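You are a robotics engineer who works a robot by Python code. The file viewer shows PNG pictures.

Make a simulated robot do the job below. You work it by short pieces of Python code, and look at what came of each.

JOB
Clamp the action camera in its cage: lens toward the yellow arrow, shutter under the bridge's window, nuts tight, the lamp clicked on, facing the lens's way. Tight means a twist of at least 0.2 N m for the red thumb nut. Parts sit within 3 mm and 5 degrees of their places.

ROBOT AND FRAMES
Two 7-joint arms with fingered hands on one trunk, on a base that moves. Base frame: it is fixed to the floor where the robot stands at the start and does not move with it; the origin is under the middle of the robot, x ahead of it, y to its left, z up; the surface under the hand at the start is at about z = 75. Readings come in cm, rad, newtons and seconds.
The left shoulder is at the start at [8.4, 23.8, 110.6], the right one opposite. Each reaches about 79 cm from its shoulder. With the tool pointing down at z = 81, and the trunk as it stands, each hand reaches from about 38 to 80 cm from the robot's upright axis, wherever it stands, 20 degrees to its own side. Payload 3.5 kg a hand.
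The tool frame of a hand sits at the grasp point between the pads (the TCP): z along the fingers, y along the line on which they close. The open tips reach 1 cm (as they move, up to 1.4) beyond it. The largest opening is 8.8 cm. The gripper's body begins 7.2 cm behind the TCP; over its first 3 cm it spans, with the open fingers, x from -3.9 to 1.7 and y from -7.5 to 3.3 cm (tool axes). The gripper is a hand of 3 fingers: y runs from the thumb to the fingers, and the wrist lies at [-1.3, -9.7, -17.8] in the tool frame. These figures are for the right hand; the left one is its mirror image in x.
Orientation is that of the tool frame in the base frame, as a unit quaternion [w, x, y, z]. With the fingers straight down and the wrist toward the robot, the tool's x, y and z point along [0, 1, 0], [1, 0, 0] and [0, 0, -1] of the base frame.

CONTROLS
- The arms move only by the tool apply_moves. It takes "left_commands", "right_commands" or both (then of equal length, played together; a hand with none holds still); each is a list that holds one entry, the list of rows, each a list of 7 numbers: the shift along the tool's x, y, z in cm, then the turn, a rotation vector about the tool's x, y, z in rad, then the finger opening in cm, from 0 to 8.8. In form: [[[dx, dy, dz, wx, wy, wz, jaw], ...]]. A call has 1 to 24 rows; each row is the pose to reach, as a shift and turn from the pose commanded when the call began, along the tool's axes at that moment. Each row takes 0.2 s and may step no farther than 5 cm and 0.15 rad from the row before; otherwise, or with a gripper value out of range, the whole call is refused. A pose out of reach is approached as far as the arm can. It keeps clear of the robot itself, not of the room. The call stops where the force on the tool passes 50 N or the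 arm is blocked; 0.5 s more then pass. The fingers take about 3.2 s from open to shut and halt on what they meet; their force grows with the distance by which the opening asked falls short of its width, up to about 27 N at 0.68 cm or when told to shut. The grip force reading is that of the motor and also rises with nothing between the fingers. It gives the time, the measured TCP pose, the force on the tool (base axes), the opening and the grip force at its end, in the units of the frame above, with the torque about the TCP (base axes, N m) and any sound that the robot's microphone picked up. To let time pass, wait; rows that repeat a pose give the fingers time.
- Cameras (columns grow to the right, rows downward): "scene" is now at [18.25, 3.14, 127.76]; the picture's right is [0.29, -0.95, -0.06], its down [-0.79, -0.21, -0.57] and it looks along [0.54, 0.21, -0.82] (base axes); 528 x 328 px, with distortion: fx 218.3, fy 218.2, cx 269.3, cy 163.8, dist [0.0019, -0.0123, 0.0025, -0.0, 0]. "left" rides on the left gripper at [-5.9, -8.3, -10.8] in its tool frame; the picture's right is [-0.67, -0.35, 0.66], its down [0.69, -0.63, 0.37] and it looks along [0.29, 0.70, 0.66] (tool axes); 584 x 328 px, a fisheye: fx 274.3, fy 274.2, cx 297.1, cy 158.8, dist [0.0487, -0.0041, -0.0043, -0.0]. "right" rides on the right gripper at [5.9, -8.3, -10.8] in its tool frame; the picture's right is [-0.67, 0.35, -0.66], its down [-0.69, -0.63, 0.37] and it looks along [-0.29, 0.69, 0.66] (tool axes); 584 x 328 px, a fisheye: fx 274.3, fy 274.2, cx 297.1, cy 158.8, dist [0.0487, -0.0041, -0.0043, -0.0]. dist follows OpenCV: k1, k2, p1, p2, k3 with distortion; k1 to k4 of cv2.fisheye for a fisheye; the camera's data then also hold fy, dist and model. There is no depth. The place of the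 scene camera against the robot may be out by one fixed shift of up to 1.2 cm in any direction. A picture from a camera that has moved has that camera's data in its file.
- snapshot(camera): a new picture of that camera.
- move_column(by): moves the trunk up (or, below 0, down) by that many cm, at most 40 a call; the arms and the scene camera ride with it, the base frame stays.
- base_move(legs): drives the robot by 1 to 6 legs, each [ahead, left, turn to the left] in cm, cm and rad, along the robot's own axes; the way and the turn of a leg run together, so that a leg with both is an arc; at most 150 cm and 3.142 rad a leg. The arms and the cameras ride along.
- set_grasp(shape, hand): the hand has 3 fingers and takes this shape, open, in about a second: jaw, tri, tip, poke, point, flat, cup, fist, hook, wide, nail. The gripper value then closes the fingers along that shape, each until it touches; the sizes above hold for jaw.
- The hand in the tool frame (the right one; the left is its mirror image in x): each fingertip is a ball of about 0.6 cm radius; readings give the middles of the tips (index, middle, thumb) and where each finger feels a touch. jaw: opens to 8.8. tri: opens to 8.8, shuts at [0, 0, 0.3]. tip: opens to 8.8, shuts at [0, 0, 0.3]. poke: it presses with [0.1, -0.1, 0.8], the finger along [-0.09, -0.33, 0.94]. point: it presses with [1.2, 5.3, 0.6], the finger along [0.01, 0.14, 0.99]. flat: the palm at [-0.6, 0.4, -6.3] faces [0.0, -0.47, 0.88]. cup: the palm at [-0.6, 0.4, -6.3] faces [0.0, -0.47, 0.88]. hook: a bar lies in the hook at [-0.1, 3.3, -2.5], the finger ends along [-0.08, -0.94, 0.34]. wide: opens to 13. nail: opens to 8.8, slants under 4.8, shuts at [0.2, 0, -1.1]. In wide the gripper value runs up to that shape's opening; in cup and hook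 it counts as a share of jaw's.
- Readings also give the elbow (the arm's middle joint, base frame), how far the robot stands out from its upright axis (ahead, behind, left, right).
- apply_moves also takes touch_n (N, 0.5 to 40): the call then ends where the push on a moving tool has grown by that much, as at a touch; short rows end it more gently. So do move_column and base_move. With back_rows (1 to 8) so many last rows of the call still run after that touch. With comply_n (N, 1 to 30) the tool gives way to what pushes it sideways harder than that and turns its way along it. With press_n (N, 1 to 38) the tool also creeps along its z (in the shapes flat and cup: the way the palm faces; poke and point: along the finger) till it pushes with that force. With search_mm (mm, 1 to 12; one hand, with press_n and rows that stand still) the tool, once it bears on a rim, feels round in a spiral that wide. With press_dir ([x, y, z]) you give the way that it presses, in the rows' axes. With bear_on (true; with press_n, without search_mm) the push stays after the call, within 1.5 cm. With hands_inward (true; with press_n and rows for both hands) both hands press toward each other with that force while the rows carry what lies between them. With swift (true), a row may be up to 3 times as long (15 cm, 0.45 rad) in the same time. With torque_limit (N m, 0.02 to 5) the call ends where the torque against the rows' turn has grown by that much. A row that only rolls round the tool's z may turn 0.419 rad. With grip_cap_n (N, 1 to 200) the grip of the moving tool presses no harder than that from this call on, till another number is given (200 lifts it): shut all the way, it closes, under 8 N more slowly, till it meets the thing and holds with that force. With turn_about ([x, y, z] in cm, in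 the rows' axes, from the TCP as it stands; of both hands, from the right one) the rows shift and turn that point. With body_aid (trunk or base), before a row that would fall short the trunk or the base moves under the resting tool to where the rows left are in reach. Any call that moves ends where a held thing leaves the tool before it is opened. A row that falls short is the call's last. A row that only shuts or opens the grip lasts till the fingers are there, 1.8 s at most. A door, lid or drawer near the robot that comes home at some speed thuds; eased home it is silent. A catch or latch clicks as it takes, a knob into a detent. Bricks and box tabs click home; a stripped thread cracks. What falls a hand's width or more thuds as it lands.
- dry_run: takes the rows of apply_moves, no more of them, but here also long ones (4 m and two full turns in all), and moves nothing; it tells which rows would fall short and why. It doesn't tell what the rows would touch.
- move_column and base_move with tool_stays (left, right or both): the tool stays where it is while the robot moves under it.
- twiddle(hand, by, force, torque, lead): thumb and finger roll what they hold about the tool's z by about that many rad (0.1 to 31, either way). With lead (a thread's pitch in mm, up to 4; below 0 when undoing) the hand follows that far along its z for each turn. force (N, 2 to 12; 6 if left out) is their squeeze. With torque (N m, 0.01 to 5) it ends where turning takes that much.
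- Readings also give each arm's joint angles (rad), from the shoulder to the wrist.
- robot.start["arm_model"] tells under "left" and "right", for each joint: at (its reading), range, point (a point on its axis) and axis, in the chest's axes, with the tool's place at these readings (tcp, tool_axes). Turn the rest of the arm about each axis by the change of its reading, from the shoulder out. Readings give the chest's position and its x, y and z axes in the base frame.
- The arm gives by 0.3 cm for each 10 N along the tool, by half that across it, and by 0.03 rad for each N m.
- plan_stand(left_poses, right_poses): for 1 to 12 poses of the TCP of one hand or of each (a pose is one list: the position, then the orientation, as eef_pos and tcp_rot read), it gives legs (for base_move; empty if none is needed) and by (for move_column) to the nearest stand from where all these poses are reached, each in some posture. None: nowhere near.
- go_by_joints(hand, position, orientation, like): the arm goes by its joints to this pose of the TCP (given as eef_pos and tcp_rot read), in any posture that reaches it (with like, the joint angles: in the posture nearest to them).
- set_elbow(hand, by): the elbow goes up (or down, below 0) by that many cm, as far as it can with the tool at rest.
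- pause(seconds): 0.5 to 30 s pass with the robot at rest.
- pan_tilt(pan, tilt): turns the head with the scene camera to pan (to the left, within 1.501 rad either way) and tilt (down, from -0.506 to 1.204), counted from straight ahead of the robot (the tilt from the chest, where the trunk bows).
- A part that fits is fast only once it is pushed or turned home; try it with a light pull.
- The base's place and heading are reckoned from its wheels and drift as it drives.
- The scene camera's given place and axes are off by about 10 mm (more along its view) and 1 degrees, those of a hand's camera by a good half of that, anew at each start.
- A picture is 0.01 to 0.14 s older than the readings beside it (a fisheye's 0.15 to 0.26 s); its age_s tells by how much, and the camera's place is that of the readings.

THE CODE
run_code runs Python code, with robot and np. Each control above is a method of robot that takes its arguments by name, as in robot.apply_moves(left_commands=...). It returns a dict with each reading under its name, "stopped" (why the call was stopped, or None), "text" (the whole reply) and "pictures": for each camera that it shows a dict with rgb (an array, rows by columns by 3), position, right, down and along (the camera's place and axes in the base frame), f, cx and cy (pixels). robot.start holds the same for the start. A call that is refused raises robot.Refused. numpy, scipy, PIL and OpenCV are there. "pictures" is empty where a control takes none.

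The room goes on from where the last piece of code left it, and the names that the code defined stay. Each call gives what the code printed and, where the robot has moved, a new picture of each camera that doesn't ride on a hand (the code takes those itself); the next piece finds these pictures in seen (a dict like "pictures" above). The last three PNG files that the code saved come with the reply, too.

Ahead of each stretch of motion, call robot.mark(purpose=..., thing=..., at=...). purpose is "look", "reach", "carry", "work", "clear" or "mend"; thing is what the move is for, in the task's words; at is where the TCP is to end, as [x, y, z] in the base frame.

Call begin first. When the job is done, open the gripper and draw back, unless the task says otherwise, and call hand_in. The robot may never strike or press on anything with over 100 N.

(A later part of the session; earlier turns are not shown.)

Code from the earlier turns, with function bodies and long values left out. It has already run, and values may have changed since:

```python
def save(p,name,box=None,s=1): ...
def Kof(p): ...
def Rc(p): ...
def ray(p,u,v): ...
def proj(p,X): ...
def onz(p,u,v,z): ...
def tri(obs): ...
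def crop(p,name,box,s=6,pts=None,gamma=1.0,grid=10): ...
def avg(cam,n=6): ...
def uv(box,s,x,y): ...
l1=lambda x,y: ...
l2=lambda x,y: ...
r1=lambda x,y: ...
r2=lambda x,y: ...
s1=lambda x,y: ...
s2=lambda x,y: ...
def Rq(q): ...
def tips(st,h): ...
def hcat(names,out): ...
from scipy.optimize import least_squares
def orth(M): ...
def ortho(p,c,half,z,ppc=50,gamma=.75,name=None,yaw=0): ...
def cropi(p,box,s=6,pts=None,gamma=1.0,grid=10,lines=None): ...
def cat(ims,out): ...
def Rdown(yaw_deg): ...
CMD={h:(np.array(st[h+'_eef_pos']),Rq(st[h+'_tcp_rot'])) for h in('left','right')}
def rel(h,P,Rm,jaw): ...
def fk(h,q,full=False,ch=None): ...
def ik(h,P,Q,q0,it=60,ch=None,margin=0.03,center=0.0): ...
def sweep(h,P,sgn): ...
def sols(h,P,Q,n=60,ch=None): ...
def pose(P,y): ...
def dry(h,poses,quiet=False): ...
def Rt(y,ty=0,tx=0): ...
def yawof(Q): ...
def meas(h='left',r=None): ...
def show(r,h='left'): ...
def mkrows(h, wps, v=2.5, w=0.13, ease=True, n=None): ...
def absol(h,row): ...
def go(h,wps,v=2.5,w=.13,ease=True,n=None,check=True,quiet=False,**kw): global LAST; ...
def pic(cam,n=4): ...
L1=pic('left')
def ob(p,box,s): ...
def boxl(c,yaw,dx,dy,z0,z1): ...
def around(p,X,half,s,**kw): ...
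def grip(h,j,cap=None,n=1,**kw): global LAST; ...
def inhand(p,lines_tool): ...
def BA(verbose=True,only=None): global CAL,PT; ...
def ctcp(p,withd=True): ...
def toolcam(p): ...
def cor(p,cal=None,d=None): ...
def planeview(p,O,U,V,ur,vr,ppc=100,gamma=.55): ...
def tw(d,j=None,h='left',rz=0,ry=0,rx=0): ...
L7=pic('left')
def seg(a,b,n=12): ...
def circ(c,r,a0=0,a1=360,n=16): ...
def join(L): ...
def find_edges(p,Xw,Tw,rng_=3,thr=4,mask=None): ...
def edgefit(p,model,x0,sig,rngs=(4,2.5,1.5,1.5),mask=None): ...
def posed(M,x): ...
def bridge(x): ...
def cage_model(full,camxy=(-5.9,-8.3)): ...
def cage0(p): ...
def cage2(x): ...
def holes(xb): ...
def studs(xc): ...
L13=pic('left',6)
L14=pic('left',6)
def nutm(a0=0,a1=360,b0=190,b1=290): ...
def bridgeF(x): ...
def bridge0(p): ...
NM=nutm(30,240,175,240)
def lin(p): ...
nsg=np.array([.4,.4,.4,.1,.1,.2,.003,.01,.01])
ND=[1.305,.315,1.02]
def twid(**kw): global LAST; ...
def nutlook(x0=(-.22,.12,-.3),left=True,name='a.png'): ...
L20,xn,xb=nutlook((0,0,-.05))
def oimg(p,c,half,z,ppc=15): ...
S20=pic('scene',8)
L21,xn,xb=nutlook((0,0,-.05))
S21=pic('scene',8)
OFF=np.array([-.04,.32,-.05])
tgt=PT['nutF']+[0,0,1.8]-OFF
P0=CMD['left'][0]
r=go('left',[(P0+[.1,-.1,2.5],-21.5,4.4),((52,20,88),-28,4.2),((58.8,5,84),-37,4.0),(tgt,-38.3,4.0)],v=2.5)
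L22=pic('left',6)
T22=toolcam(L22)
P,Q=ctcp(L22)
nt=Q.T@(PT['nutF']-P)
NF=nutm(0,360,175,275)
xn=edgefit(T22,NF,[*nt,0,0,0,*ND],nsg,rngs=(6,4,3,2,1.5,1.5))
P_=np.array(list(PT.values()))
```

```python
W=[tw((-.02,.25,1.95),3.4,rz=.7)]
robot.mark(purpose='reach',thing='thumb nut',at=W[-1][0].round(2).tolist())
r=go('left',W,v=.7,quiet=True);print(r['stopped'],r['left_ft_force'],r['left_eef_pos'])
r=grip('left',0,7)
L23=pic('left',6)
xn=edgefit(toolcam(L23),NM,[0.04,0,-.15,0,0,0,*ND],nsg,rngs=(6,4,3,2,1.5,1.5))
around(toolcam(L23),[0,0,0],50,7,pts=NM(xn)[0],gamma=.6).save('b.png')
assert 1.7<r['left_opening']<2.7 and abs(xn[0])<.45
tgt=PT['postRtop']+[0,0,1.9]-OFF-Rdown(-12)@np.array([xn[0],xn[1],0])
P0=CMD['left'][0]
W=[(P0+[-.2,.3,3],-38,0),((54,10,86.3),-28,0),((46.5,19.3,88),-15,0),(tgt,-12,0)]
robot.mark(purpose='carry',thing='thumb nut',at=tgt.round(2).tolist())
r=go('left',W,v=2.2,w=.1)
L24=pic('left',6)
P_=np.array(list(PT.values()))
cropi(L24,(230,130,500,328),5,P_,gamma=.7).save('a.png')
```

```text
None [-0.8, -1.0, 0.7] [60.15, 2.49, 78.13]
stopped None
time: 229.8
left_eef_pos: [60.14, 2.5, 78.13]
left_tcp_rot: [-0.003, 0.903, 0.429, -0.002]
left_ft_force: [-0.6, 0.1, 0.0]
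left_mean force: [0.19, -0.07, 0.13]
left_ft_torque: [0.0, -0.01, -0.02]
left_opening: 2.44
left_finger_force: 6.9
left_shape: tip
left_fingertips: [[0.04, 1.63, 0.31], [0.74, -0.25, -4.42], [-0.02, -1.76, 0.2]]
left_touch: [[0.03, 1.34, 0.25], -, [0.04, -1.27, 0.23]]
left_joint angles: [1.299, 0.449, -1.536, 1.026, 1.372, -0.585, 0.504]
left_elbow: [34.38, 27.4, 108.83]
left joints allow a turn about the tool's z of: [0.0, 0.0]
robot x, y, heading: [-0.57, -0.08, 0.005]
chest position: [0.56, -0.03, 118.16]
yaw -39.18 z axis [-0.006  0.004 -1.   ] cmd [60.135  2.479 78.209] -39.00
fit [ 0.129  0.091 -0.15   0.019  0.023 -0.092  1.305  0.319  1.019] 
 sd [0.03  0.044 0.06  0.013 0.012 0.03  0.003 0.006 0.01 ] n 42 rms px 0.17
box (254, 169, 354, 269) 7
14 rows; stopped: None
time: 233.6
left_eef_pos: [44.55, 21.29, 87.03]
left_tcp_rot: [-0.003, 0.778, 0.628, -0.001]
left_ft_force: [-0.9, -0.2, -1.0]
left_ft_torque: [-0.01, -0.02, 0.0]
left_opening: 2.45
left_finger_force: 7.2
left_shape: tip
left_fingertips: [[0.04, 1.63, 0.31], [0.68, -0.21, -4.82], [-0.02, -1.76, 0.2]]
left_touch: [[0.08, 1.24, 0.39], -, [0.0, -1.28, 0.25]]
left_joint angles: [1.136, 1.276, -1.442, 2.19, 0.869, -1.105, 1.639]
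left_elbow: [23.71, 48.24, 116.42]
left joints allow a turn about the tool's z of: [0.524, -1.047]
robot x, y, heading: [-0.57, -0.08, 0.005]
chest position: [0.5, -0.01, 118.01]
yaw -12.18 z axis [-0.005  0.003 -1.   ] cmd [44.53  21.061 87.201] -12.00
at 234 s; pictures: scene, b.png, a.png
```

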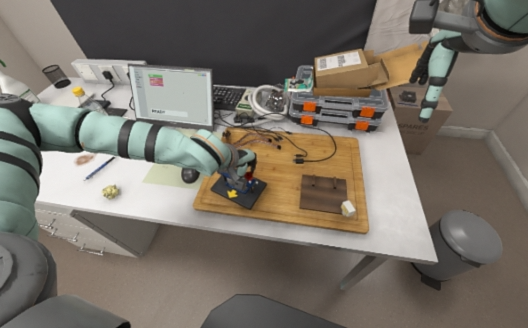

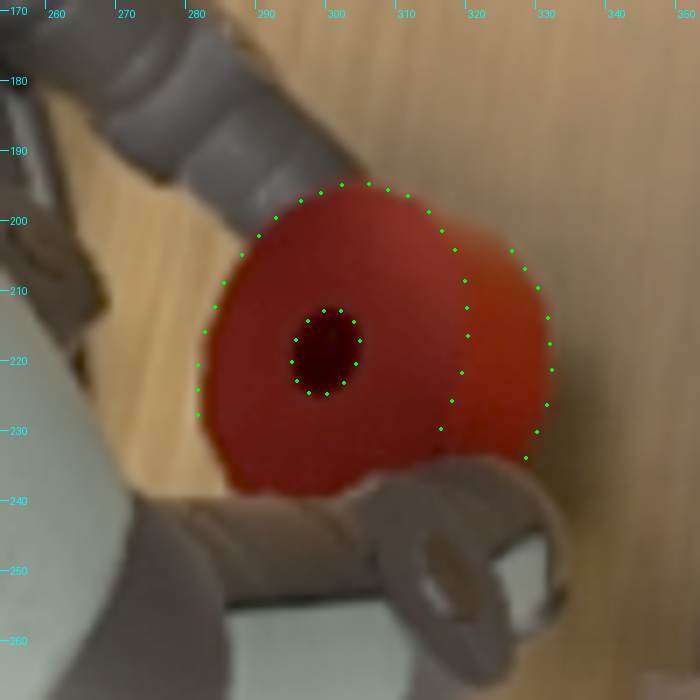

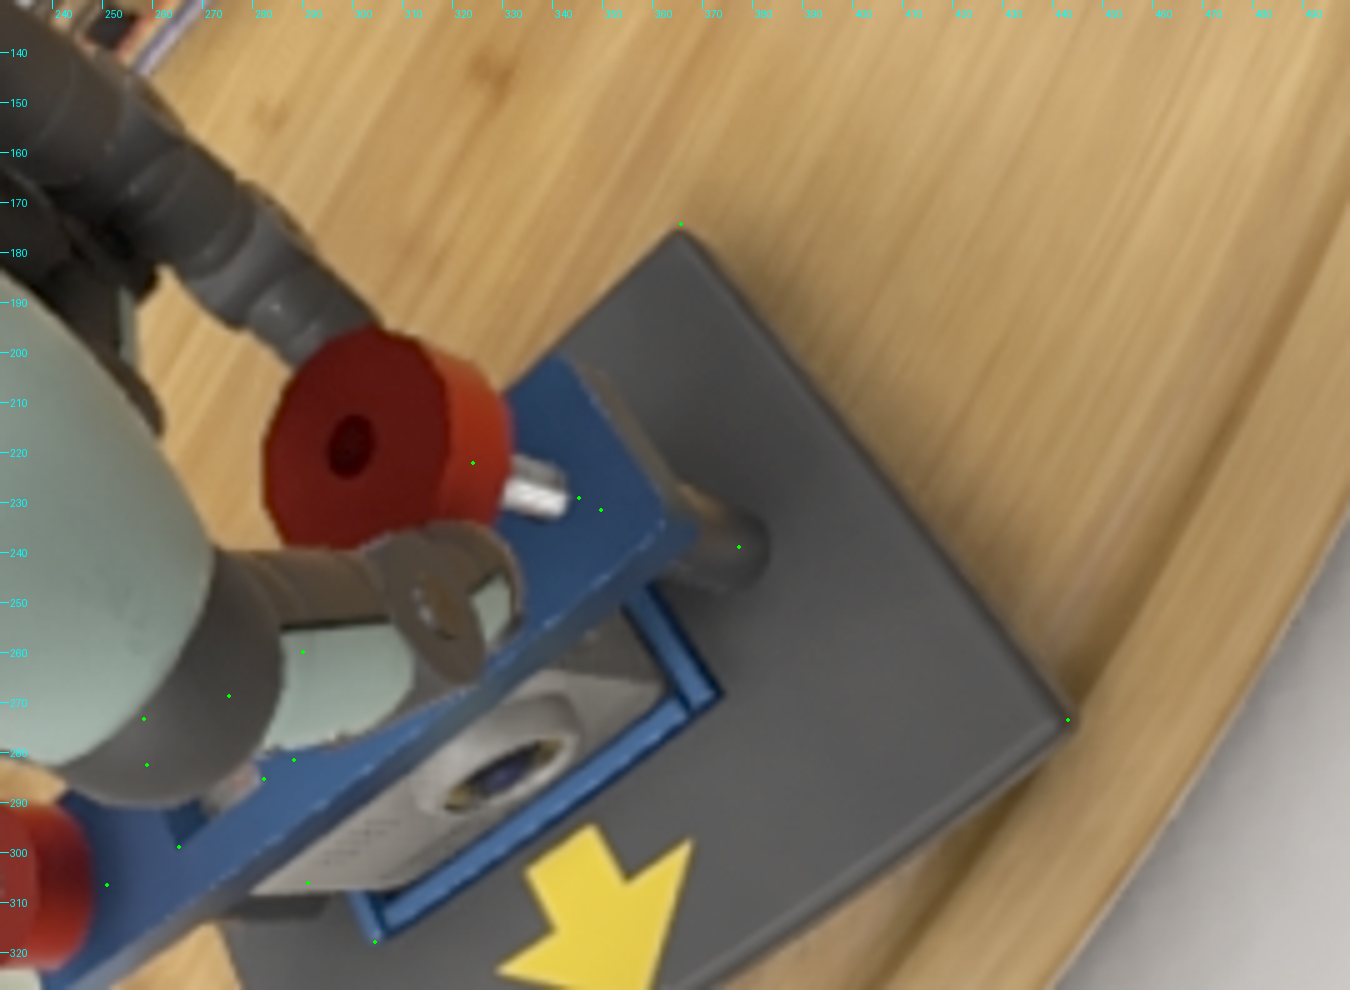

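```python
def loc(p,obs,sp=.15):
    f=lambda d:np.r_[np.concatenate([(proj(cor(p,None,d),PT[k])[0]-o[1:])/.7 for k,o in obs.items()]),d/([sp]*3+[.003]*3)]
    s=least_squares(f,np.zeros(6),x_scale=[.1]*3+[.003]*3);p['d']=s.x;print('d',s.x,'res',(s.fun[:-6]*.7).round(1))
a=ob(L24,(230,130),5)
loc(L24,dict(baseFR=a(680,225),baseNR=a(1080,722),pkNL=a(374,942),postRbot=a(731,549)))
P,Q=ctcp(L24);print('stud',Q.T@(PT['postRtop']-P))
T24=toolcam(L24)
xn=edgefit(T24,NM,[0.1,.1,-.15,0,0,0,*ND],nsg,rngs=(3,2,1.5,1.5));print('nut bottom',posed((np.array([[0,0,1.38]]),np.zeros((1,3))),xn)[0])
def bridgeR(x):
    hw,hl,th=x[6:9]
    return posed(join([seg((5.1,-hw,0),(5.8,-hw,0),6),seg((2.6,hw,0),(5.8,hw,0),10),seg((-3,hw,0),(1,hw,0),8),seg((-3.4,hw,th),(2.8,hw,th),16),
      seg((hl,-1,0),(hl,1,0),8)]),x)
xb=edgefit(T24,bridgeR,np.r_[bridge0(L24),1.41,6.2,.83],np.array([.1,.1,.08,.004,.004,.01,.005,.005,.01]),rngs=(2.5,2,1.5))
print('holes',posed((np.array([[-5,0,0],[5,0,0.]]),np.zeros((2,3))),xb)[0])
s0=Q.T@(PT['postRtop']-P)
around(T24,[0,0,2],50,10,gamma=.55,pts=np.vstack([NM(xn)[0],bridgeR(xb)[0],circ(s0+[0,0,1.41],.27)[0]])).save('a.png')
```

```text
d [ 0.076  0.027 -0.114  0.     0.     0.   ] res [ 0.2 -0.4 -1.7 -0.1 -0.   0.6  1.7 -0.2]
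stud [-0.053  0.208  1.748]
fit [ 0.155  0.11  -0.137  0.003  0.001 -0.08   1.305  0.321  1.02 ] 
 sd [0.031 0.046 0.061 0.013 0.011 0.029 0.003 0.006 0.01 ] n 45 rms px 0.21
nut bottom [[0.157 0.106 1.243]]
fit [ 4.985 -0.022  3.107 -0.     0.013  3.114  1.413  6.2    0.825] 
 sd [0.025 0.033 0.066 0.004 0.005 0.002 0.005 0.005 0.011] n 48 rms px 0.36
holes [[ 9.983 -0.161  3.109]
 [-0.013  0.118  3.106]]
box (277, 177, 377, 277) 10
at 234 s; pictures: a.png
```

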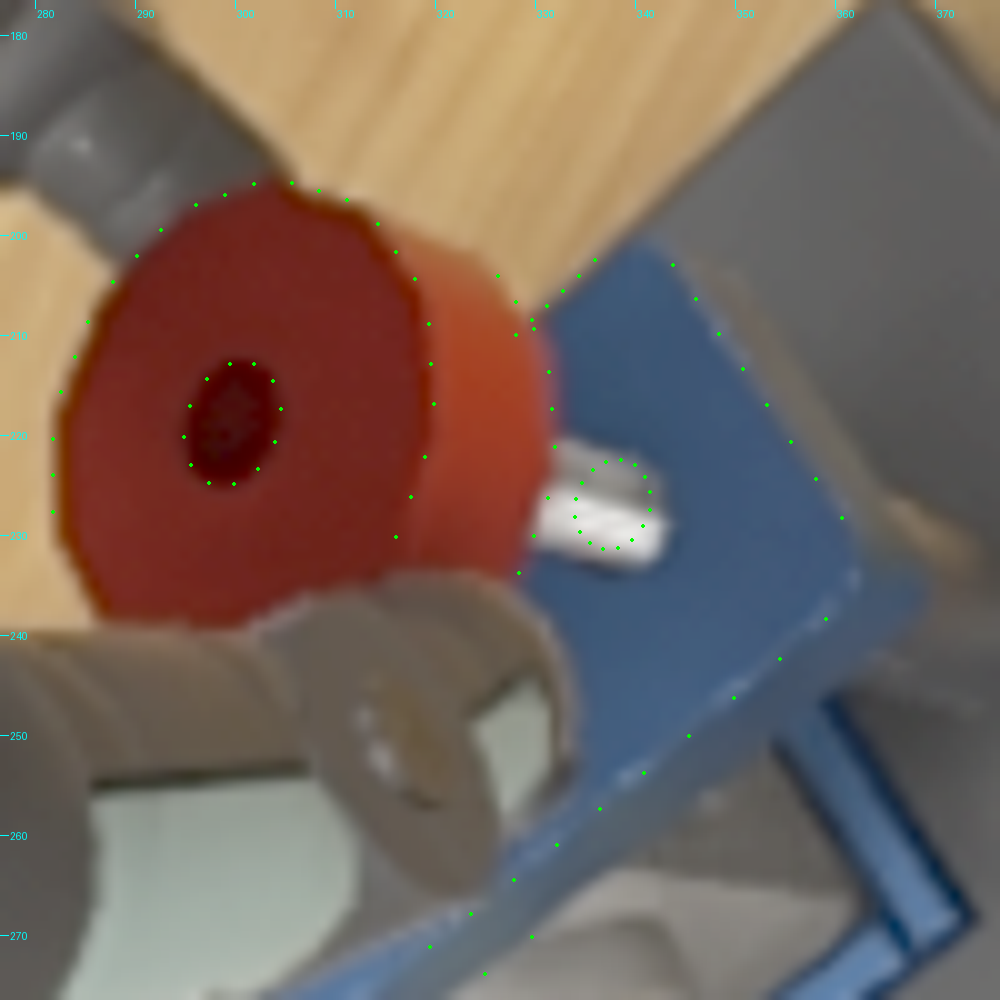

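```python
W=[tw((-.17,.09,.2)),tw((-.17,.09,1.5))]
robot.mark(purpose='carry',thing='thumb nut',at=W[-1][0].round(2).tolist())
r=go('left',W,v=.1,ease=False,touch_n=1.5)
def nutlookR(x0=(.1,.1,-.15),name='a.png'):
    p=pic('left',6);T_=toolcam(p)
    xn=edgefit(T_,NM,[*x0,0,0,0,*ND],nsg,rngs=(5,3,2,1.5,1.5))
    xb=edgefit(T_,bridgeR,np.r_[bridge0(p),1.41,6.2,.83],np.array([.15,.15,.12,.004,.004,.02,.005,.005,.01]),rngs=(4,2.5,2,1.5))
    H=posed((np.array([[-5,0,0],[5,0,0.]]),np.zeros((2,3))),xb)[0]; print('holes',H,'nut top over bridge',H[1][2]-xn[2])
    around(T_,[0,0,1],60,7,gamma=.55,pts=np.vstack([NM(xn)[0],bridgeR(xb)[0]])).save(name)
    return p,xn,xb
L25,xn,xb=nutlookR()
```

```text
16 rows; stopped: stopped in row 16 (left hand): the force on the tool changed by as much as was asked; the commanded pose now lies on the row's line, as far along as the tool got
time: 237.3
left_eef_pos: [44.53, 20.96, 85.8]
left_tcp_rot: [-0.003, 0.778, 0.628, -0.001]
left_ft_force: [1.8, -0.3, 0.5]
left_ft_torque: [0.04, 0.01, 0.03]
left_opening: 2.42
left_finger_force: 7.0
left_shape: tip
left_fingertips: [[0.04, 1.63, 0.31], [0.73, -0.19, -4.93], [-0.1, -1.7, 0.24]]
left_touch: [[0.03, 1.35, 0.29], -, [-0.02, -1.35, 0.16]]
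left_joint angles: [1.129, 1.248, -1.471, 2.162, 0.824, -1.091, 1.662]
left_elbow: [24.03, 48.1, 115.66]
left joints allow a turn about the tool's z of: [0.524, -1.047]
robot x, y, heading: [-0.57, -0.08, 0.005]
chest position: [0.52, 0.0, 118.01]
stopped in row 16 (left hand): the force on the tool changed by as much as was asked; the commanded pose now lies on the row's line, as far along as the tool got
yaw -12.18 z axis [-0.005  0.003 -1.   ] cmd [44.53 20.96 85.8 ] -12.18
fit [ 0.105  0.095 -0.234  0.008  0.088 -0.064  1.305  0.321  1.02 ] 
 sd [0.03  0.044 0.059 0.013 0.011 0.028 0.003 0.006 0.01 ] n 44 rms px 0.16
fit [ 5.23  -0.098  1.917  0.002  0.008  3.107  1.41   6.2    0.829] 
 sd [0.035 0.044 0.086 0.004 0.004 0.003 0.005 0.005 0.01 ] n 42 rms px 0.45
holes [[10.227 -0.271  1.912]
 [ 0.233  0.075  1.923]] nut top over bridge 2.1572485290319623
box (256, 163, 376, 283) 7
at 237 s; pictures: scene, a.png
```

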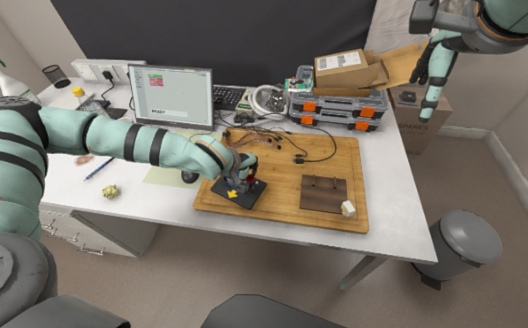

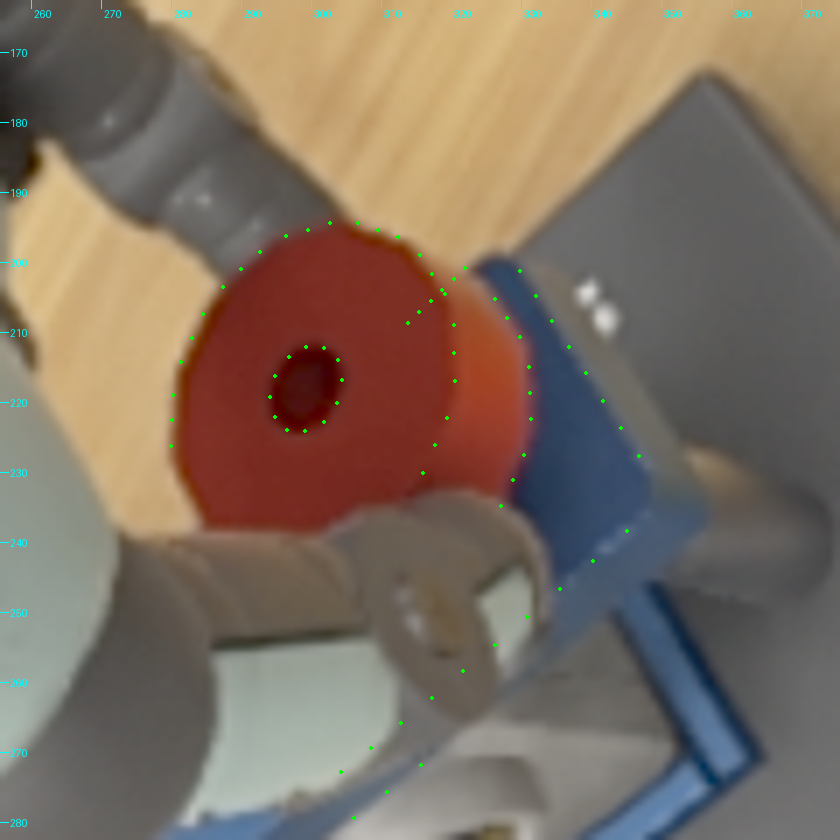

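```python
W=[tw((.15,.05,.03)),tw((.15,.05,.55))]
robot.mark(purpose='work',thing='thumb nut',at=W[-1][0].round(2).tolist())
r=go('left',W,v=.08,ease=False,touch_n=2,quiet=True);print(r['stopped'],r['left_eef_pos'],r['left_ft_force'])
L26,xn,xb=nutlookR(name='b.png')
r=twid(by=6.2,force=7,torque=.08,lead=1.5)
L27,xn,xb=nutlookR()
```

```text
stopped in row 9 (left hand): the force on the tool changed by as much as was asked; the commanded pose now lies on the row's line, as far along as the tool got [44.73, 21.1, 85.33] [0.8, -0.6, 0.4]
fit [ 0.1    0.076 -0.21   0.004 -0.005 -0.08   1.305  0.316  1.021] 
 sd [0.031 0.045 0.061 0.013 0.01  0.028 0.003 0.006 0.01 ] n 44 rms px 0.15
fit [ 5.087 -0.146  1.596  0.002  0.011  3.11   1.411  6.2    0.83 ] 
 sd [0.036 0.047 0.09  0.004 0.004 0.003 0.005 0.005 0.009] n 42 rms px 0.45
holes [[10.084 -0.303  1.591]
 [ 0.089  0.01   1.6  ]] nut top over bridge 1.8102662284702347
box (256, 163, 376, 283) 7
time: 264.2
left_eef_pos: [44.82, 21.21, 85.24]
left_tcp_rot: [-0.002, 0.779, 0.627, -0.001]
left_ft_force: [0.1, 0.2, 0.2]
left_ft_torque: [-0.03, 0.01, -0.05]
left_opening: 3.16
left_finger_force: 0.0
left_shape: tip
left_fingertips: [[-0.01, 2.08, 0.27], [0.68, -0.27, -4.32], [-0.01, -2.14, 0.21]]
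left_joint angles: [1.117, 1.243, -1.471, 2.15, 0.81, -1.08, 1.656]
left_elbow: [23.81, 47.82, 115.38]
robot x, y, heading: [-0.57, -0.08, 0.005]
chest position: [0.5, -0.02, 118.01]
fingers rolled: 6.213
strokes: 12
yaw -12.34 z axis [-0.004  0.002 -1.   ] cmd [44.82 21.21 85.24] -12.34
fit [ 0.068  0.082 -0.306 -0.012 -0.009  0.25   1.305  0.321  1.02 ] 
 sd [0.031 0.045 0.06  0.013 0.011 0.028 0.003 0.006 0.01 ] n 44 rms px 0.14
fit [ 5.072 -0.107  1.43   0.     0.009  3.108  1.409  6.2    0.836] 
 sd [0.037 0.05  0.092 0.004 0.004 0.003 0.005 0.005 0.012] n 36 rms px 0.47
holes [[10.069 -0.275  1.43 ]
 [ 0.075  0.06   1.431]] nut top over bridge 1.7366015497651495
box (256, 163, 376, 283) 7
at 264 s; pictures: scene, b.png, a.png
```

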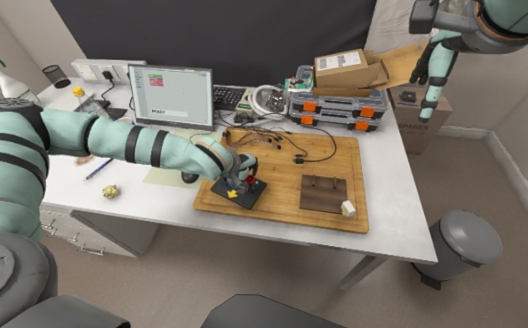

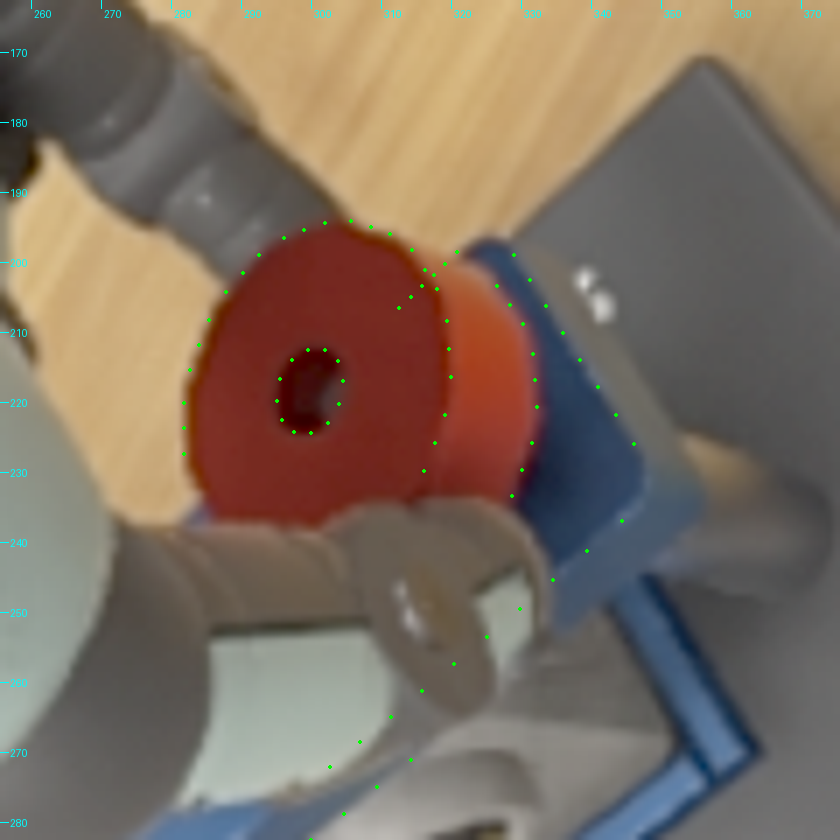

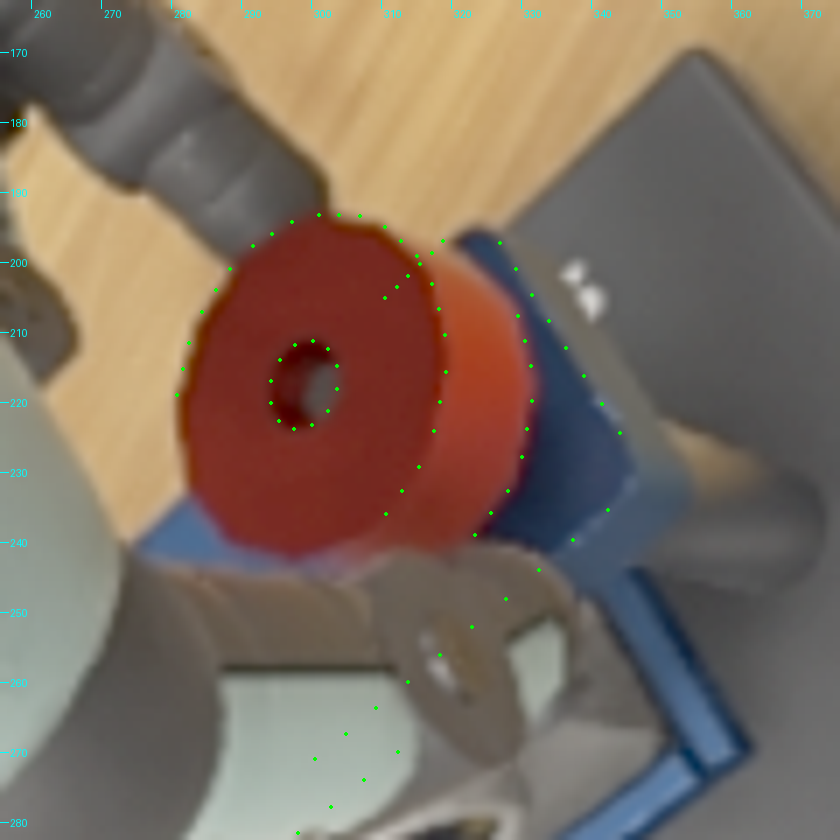

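```python
r=twid(by=17,force=7,torque=.08,lead=1.1)
L28,xn,xb=nutlookR()
```

```text
time: 310.3
left_eef_pos: [44.64, 21.12, 84.9]
left_tcp_rot: [0.0, 0.778, 0.629, 0.001]
left_ft_force: [0.6, -0.1, -0.3]
left_mean force: [-0.85, -0.2, 0.18]
left_ft_torque: [-0.04, -0.01, -0.01]
left_opening: 2.37
left_finger_force: 0.0
left_shape: tip
left_fingertips: [[-0.82, 2.0, 0.31], [0.69, -0.37, -3.81], [0.79, -1.89, 0.36]]
left_joint angles: [1.105, 1.236, -1.47, 2.147, 0.789, -1.084, 1.669]
left_elbow: [23.89, 48.12, 114.98]
robot x, y, heading: [-0.57, -0.08, 0.005]
chest position: [0.48, -0.02, 118.01]
fingers rolled: 15.307
strokes: 22
stopped: the twist at the wrist rose to the torque asked for
yaw -12.09 z axis [ 0.002  0.001 -1.   ] cmd [44.64 21.12 84.9 ] -12.09
fit [ 0.119  0.105 -0.286  0.007 -0.005  0.206  1.305  0.218  1.021] 
 sd [0.031 0.045 0.061 0.013 0.011 0.028 0.003 0.008 0.01 ] n 44 rms px 0.20
fit [ 5.103 -0.125  1.096 -0.002  0.001  3.104  1.41   6.2    0.83 ] 
 sd [0.04  0.051 0.096 0.004 0.004 0.003 0.005 0.005 0.01 ] n 38 rms px 0.55
holes [[10.099 -0.311  1.103]
 [ 0.106  0.061  1.088]] nut top over bridge 1.3742058448609227
box (256, 163, 376, 283) 7
at 310 s; pictures: scene, a.png
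```

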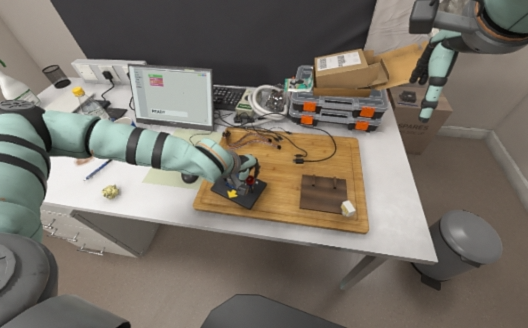

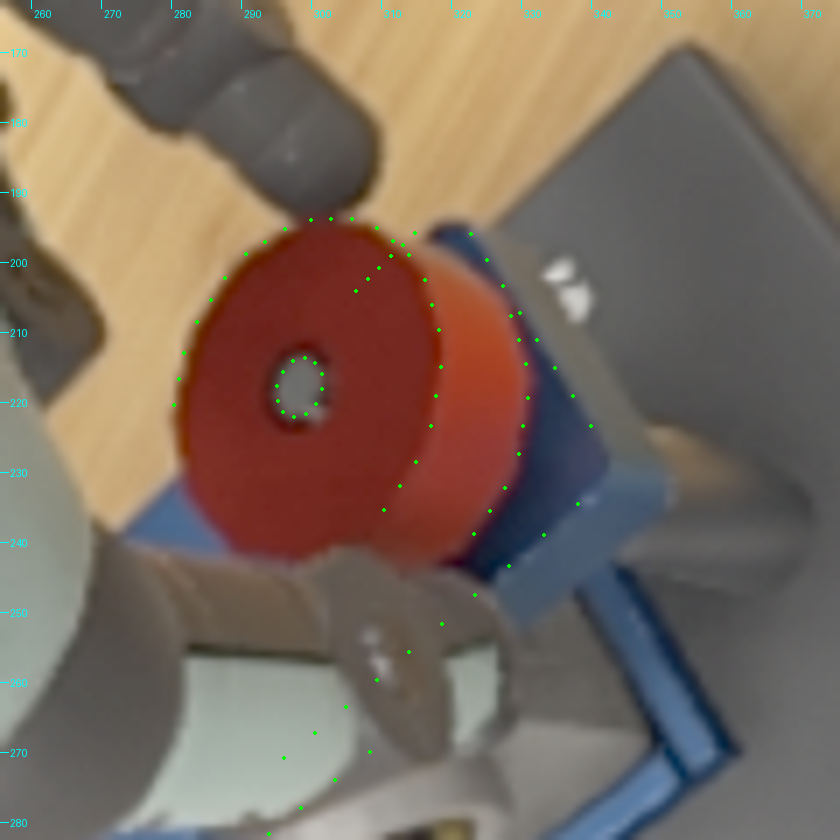

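```python
r=twid(by=.8,force=12,torque=.3,lead=1.1)
L29,xn,xb=nutlookR()
S29=pic('scene',6)
cat([cropi(p,(200,150,275,215),9,gamma=.7,pts=[PT[k] for k in('baseNL','baseNR','baseFR','postRtop','arrow')]) for p in(S21,S29)],'b.png')
```

```text
time: 323.5
left_eef_pos: [44.72, 21.11, 85.21]
left_tcp_rot: [0.0, 0.778, 0.629, 0.001]
left_ft_force: [-0.6, 1.1, 0.2]
left_mean force: [0.14, -0.61, -0.09]
left_ft_torque: [0.01, -0.02, -0.01]
left_opening: 2.91
left_finger_force: 0.1
left_shape: tip
left_fingertips: [[0.03, 1.94, 0.22], [0.73, -0.28, -4.36], [0.06, -2.08, 0.29]]
left_joint angles: [1.108, 1.239, -1.468, 2.149, 0.794, -1.086, 1.667]
left_elbow: [24.13, 47.81, 115.23]
robot x, y, heading: [-0.57, -0.08, 0.005]
chest position: [0.5, -0.02, 118.01]
fingers rolled: 0.785
strokes: 5
yaw -12.09 z axis [ 0.002  0.001 -1.   ] cmd [44.72 21.11 85.21] -12.09
fit [ 0.112  0.142 -0.058 -0.021 -0.014  0.175  1.305  0.254  1.02 ] 
 sd [0.037 0.057 0.078 0.016 0.013 0.03  0.003 0.015 0.01 ] n 44 rms px 0.41
fit [ 5.039 -0.17   1.181 -0.004 -0.     3.107  1.41   6.2    0.834] 
 sd [0.042 0.053 0.102 0.004 0.004 0.003 0.005 0.005 0.01 ] n 37 rms px 0.60
holes [[10.036 -0.342  1.193]
 [ 0.042  0.002  1.17 ]] nut top over bridge 1.2273612146226442
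box (256, 163, 376, 283) 7
at 324 s; pictures: scene, a.png, b.png
```

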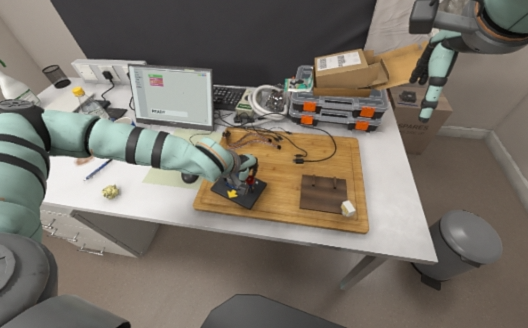

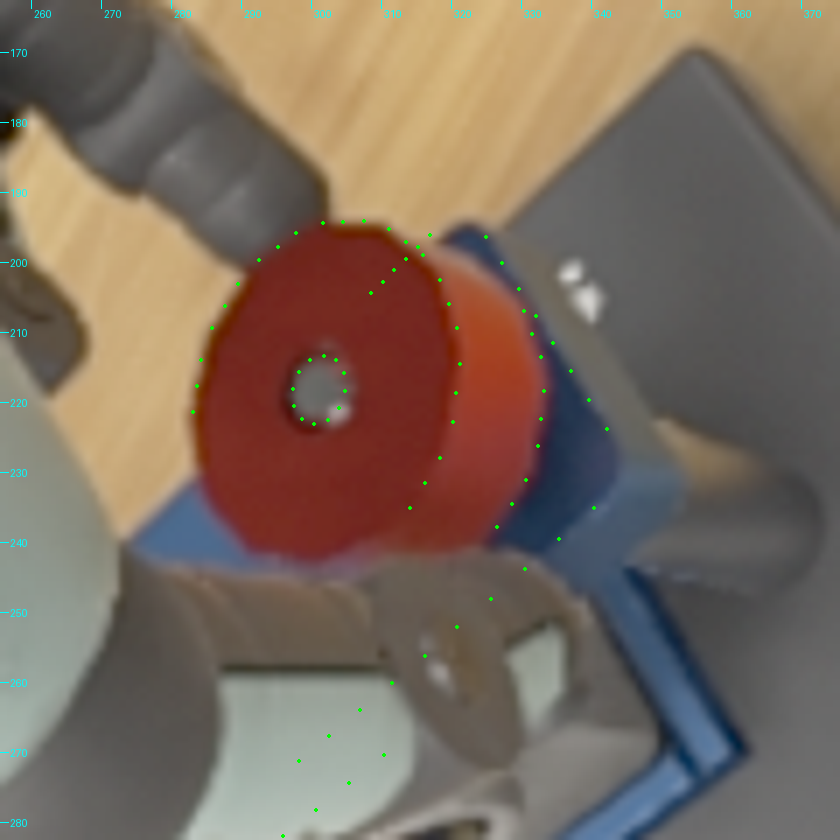

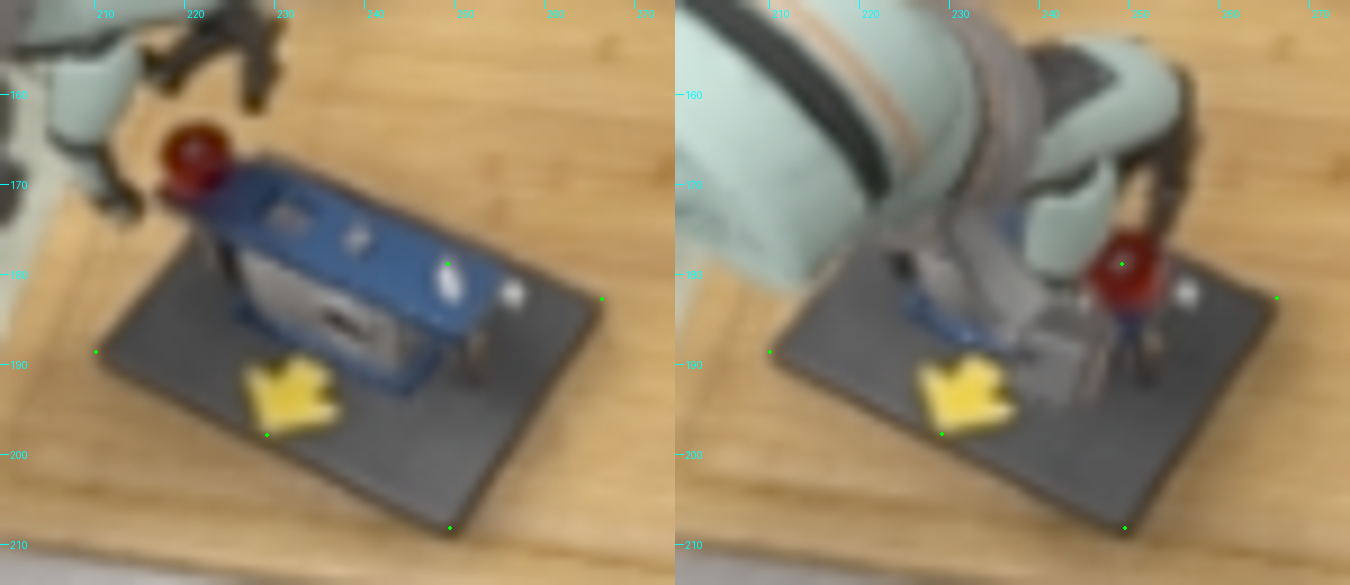

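```python
r=twid(by=1.0,force=12,torque=.3,lead=1.1)
L30,xn,xb=nutlookR()
cat([around(toolcam(p),[0,0,0],32,7,gamma=.5) for p in(L21,L28,L29,L30)],'b.png')
```

```text
time: 336.6
left_eef_pos: [44.69, 21.26, 85.16]
left_tcp_rot: [0.0, 0.778, 0.628, 0.001]
left_ft_force: [-0.8, 0.2, -0.3]
left_mean force: [-0.58, -0.31, -0.15]
left_ft_torque: [0.01, -0.01, 0.0]
left_opening: 3.16
left_finger_force: 0.1
left_shape: tip
left_fingertips: [[-0.14, 2.13, 0.32], [0.77, -0.22, -4.25], [0.0, -2.14, 0.2]]
left_joint angles: [1.11, 1.239, -1.468, 2.152, 0.798, -1.087, 1.667]
left_elbow: [24.13, 47.81, 115.23]
robot x, y, heading: [-0.57, -0.08, 0.005]
chest position: [0.5, -0.01, 118.01]
fingers rolled: 0.96
strokes: 5
yaw -12.18 z axis [ 0.002  0.001 -1.   ] cmd [44.69 21.26 85.16] -12.18
fit [ 0.123  0.058 -0.077 -0.003 -0.017 -0.198  1.305  0.234  1.02 ] 
 sd [0.033 0.05  0.067 0.013 0.012 0.029 0.003 0.01  0.01 ] n 45 rms px 0.31
fit [ 5.077 -0.19   1.247 -0.003 -0.     3.109  1.41   6.2    0.831] 
 sd [0.042 0.052 0.101 0.004 0.004 0.003 0.005 0.005 0.01 ] n 36 rms px 0.49
holes [[10.074 -0.353  1.258]
 [ 0.08  -0.026  1.236]] nut top over bridge 1.312752016572147
box (256, 163, 376, 283) 7
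box (272, 187, 336, 251) 7
box (272, 187, 336, 251) 7
box (272, 187, 336, 251) 7
box (272, 187, 336, 251) 7
at 337 s; pictures: scene, a.png, b.png
```

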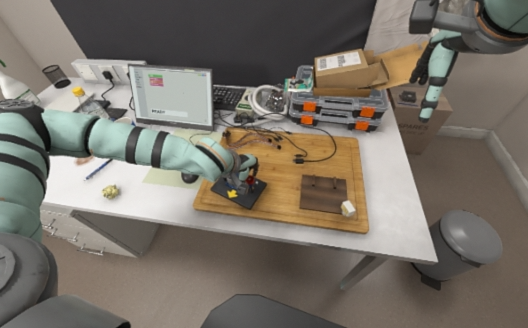

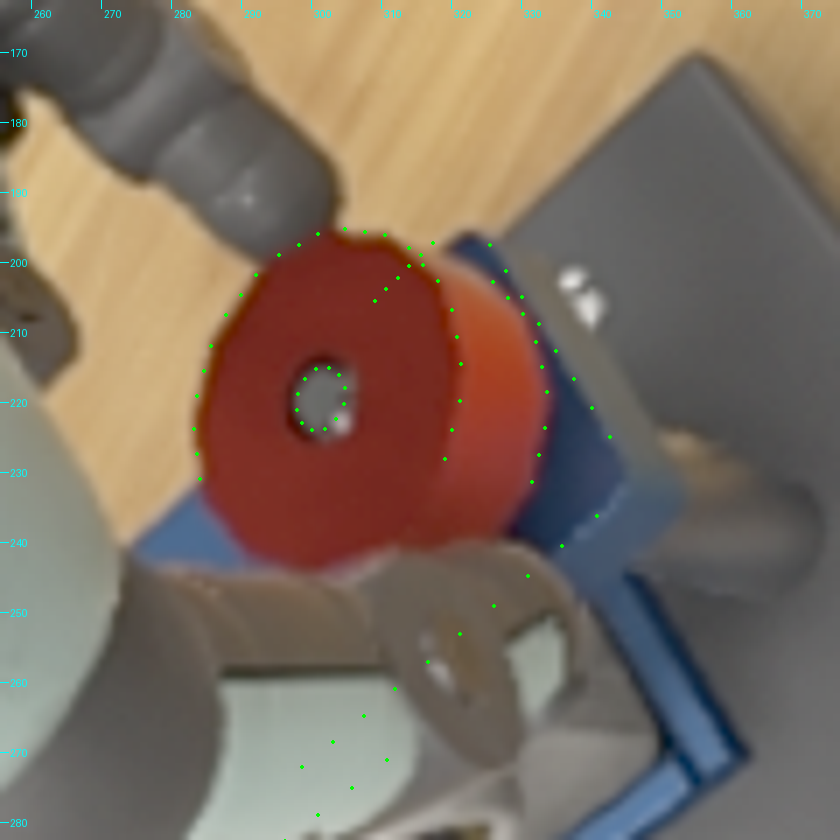

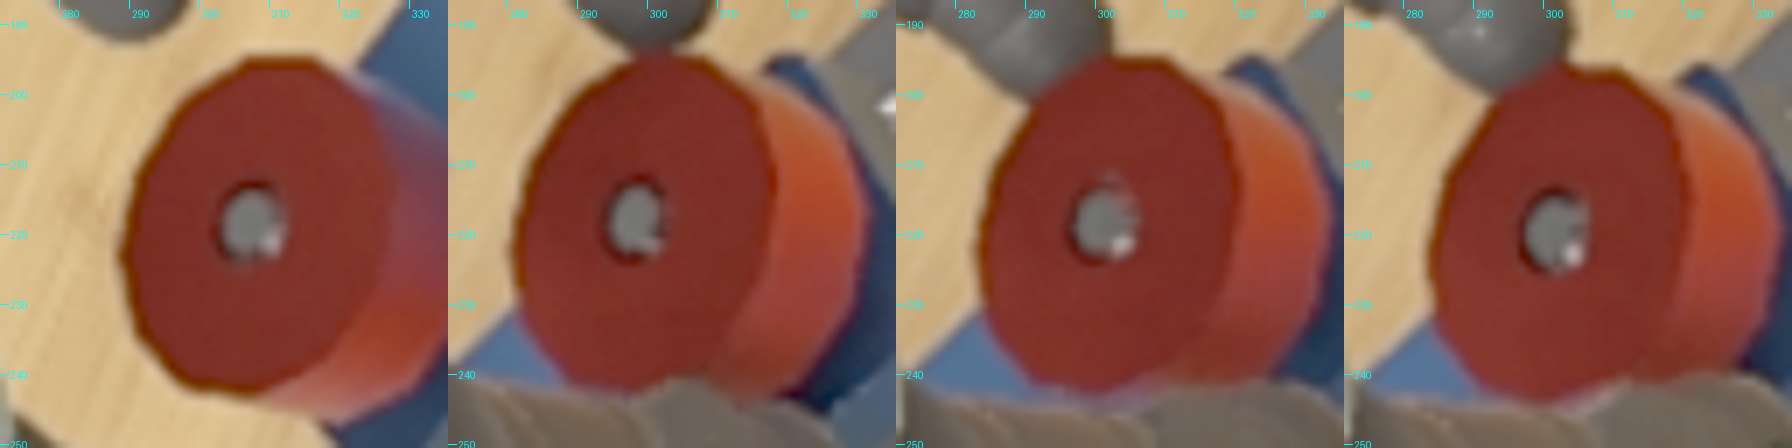

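```python
W=[tw((.07,.07,.1),3.16,rz=-13)]
robot.mark(purpose='work',thing='thumb nut',at=W[-1][0].round(2).tolist())
r=go('left',W,ease=False,quiet=True)
r=grip('left',0,24)
r=go('left',[tw((0,0,0),0,rz=27)],w=.02,ease=False,torque_limit=.29)
print(r['text'].split('\n')[-3:])
L31,xn,xb=nutlookR()
```

```text
stopped None
time: 338.9
left_eef_pos: [44.69, 21.28, 85.14]
left_tcp_rot: [0.0, 0.702, 0.712, -0.001]
left_ft_force: [-0.8, 1.2, -0.1]
left_mean force: [-0.45, 0.26, -0.03]
left_ft_torque: [0.03, 0.0, 0.02]
left_opening: 1.84
left_finger_force: 23.8
left_shape: tip
left_fingertips: [[0.12, 1.4, 0.26], [0.7, -0.32, -4.52], [-0.1, -1.61, 0.23]]
left_touch: [[-0.06, 1.16, 0.31], -, [0.03, -1.28, 0.21]]
left_joint angles: [1.087, 1.182, -1.429, 2.161, 0.857, -1.337, 1.946]
left_elbow: [24.78, 46.97, 113.97]
left joints allow a turn about the tool's z of: [0.873, -0.873]
robot x, y, heading: [-0.57, -0.08, 0.005]
chest position: [0.49, 0.01, 118.01]
yaw 0.81 z axis [-0.001 -0.001 -1.   ] cmd [44.773 21.314 85.06 ] 0.82
24 rows; stopped: None
time: 344.2
left_eef_pos: [44.7, 21.26, 85.16]
left_tcp_rot: [0.0, 0.847, 0.532, -0.003]
left_ft_force: [-1.3, 0.8, -0.4]
left_ft_torque: [0.01, 0.04, 0.26]
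left_opening: 1.81
left_finger_force: 24.0
left_shape: tip
left_fingertips: [[-0.03, 1.48, 0.33], [0.67, -0.19, -4.93], [-0.1, -1.61, 0.23]]
left_touch: [[-0.04, 1.27, 0.31], -, [-0.03, -1.33, 0.17]]
left_joint angles: [1.15, 1.286, -1.522, 2.103, 0.813, -0.808, 1.321]
left_elbow: [23.6, 48.43, 116.61]
left joints allow a turn about the tool's z of: [0.349, -1.222]
robot x, y, heading: [-0.57, -0.08, 0.005]
chest position: [0.54, 0.0, 118.03]
yaw -25.73 z axis [-0.005 -0.003 -1.   ] cmd [44.773 21.314 85.06 ] -26.18
['chest position: [0.54, 0.0, 118.03]', 'chest axes: [[0.9942, -0.0002, -0.1076], [0.0001, 1.0, -0.0007], [0.1076, 0.0006, 0.9942]]', 'head pan, tilt: [0.304, 0.773]']
fit [ 0.019  0.067 -0.058  0.008  0.015 -0.184  1.305  0.235  1.024] 
 sd [0.032 0.05  0.067 0.015 0.012 0.029 0.003 0.011 0.011] n 45 rms px 0.41
fit [ 4.787 -1.376  1.209  0.004  0.003  2.873  1.41   6.2    0.83 ] 
 sd [0.041 0.057 0.105 0.004 0.004 0.003 0.005 0.005 0.009] n 33 rms px 0.46
holes [[ 9.609 -2.7    1.196]
 [-0.034 -0.051  1.222]] nut top over bridge 1.2800312281159099
box (256, 163, 376, 283) 7
at 344 s; pictures: scene, a.png
```

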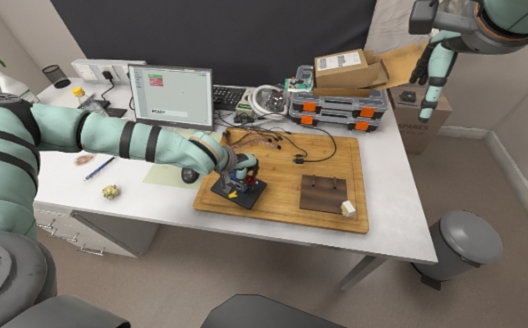

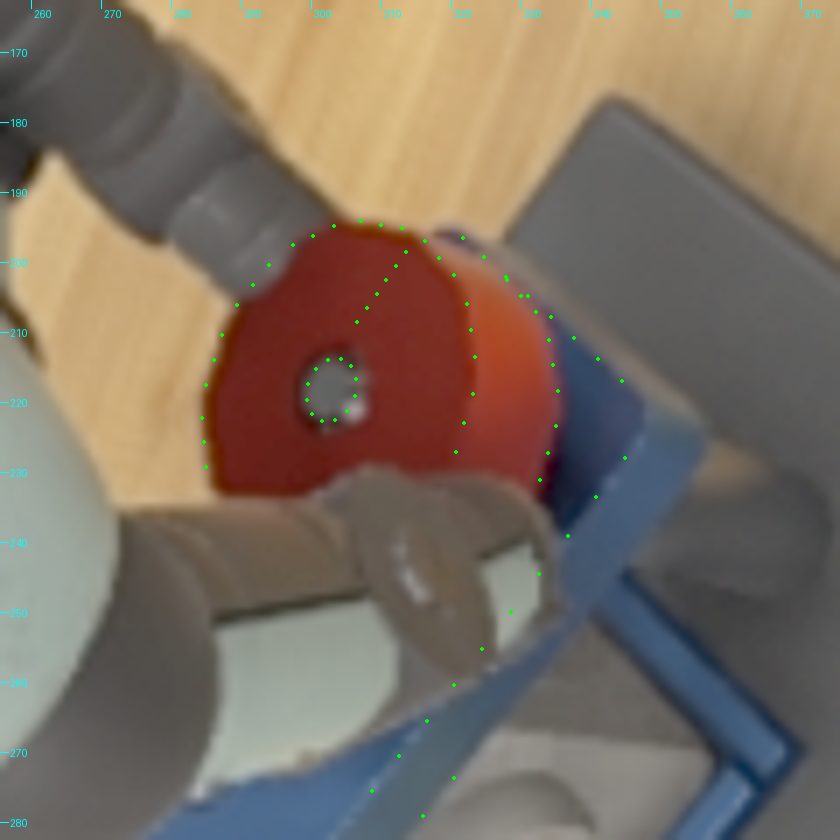

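```python
r=go('left',[tw((0,0,0),0,rz=10)],w=.02,ease=False,torque_limit=.09)
L32,xn,xb=nutlookR()
lc=np.mean([PT[k] for k in('lampFF','lampBF','lampFN','lampBN')],0)
f=(PT['lampFF']+PT['lampFN']-PT['lampBF']-PT['lampBN'])/2;s=(PT['lampFF']+PT['lampBF']-PT['lampFN']-PT['lampBN'])/2
print(lc,np.degrees(np.arctan2(f[1],f[0])),np.linalg.norm(f),np.degrees(np.arctan2(s[1],s[0])),np.linalg.norm(s))
ly=np.degrees(np.arctan2(s[1],s[0]))+90
BL=boxl(lc[:2],ly,2.0,3.4,lc[2]-2.6,lc[2])+[circ([*lc[:2],z],1.1,n=30)[0] for z in(77.35,78.2)]
cat([around(p,lc-[0,0,2],45,8,lines=BL) for p in(L13,L14)],'b.png')
```

```text
9 rows; stopped: None
time: 347.6
left_eef_pos: [44.7, 21.29, 85.16]
left_tcp_rot: [0.0, 0.889, 0.458, -0.001]
left_ft_force: [0.9, -1.6, -0.9]
left_ft_torque: [0.0, -0.02, 0.32]
left_opening: 1.87
left_finger_force: 24.4
left_shape: tip
left_fingertips: [[-0.06, 1.43, 0.26], [0.67, -0.19, -4.93], [-0.1, -1.61, 0.23]]
left_touch: [[-0.15, 1.29, 0.29], -, [-0.03, -1.28, 0.21]]
left_joint angles: [1.21, 1.306, -1.593, 2.059, 0.892, -0.623, 1.037]
left_elbow: [23.68, 48.49, 117.48]
left joints allow a turn about the tool's z of: [0.175, -1.396]
robot x, y, heading: [-0.57, -0.08, 0.005]
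chest position: [0.53, -0.02, 118.03]
yaw -35.49 z axis [-0.002 -0.001 -1.   ] cmd [44.773 21.314 85.06 ] -36.18
fit [-0.051  0.065 -0.14   0.023  0.008 -0.15   1.305  0.217  1.022] 
 sd [0.031 0.048 0.064 0.014 0.012 0.03  0.003 0.009 0.01 ] n 45 rms px 0.32
fit [ 4.395 -2.09   1.256  0.003  0.003  2.698  1.41   6.2    0.833] 
 sd [0.038 0.06  0.105 0.004 0.004 0.004 0.005 0.005 0.01 ] n 32 rms px 0.50
holes [[ 8.911 -4.236  1.249]
 [-0.121  0.056  1.264]] nut top over bridge 1.4040004015094594
box (256, 163, 376, 283) 7
[46.508 -6.66  81.316] 128.05047596350067 1.9932801372581834 37.86299222001722 3.376266401090229
box (411, -7, 501, 83) 8
box (330, 58, 420, 148) 8
at 348 s; pictures: scene, a.png, b.png
```

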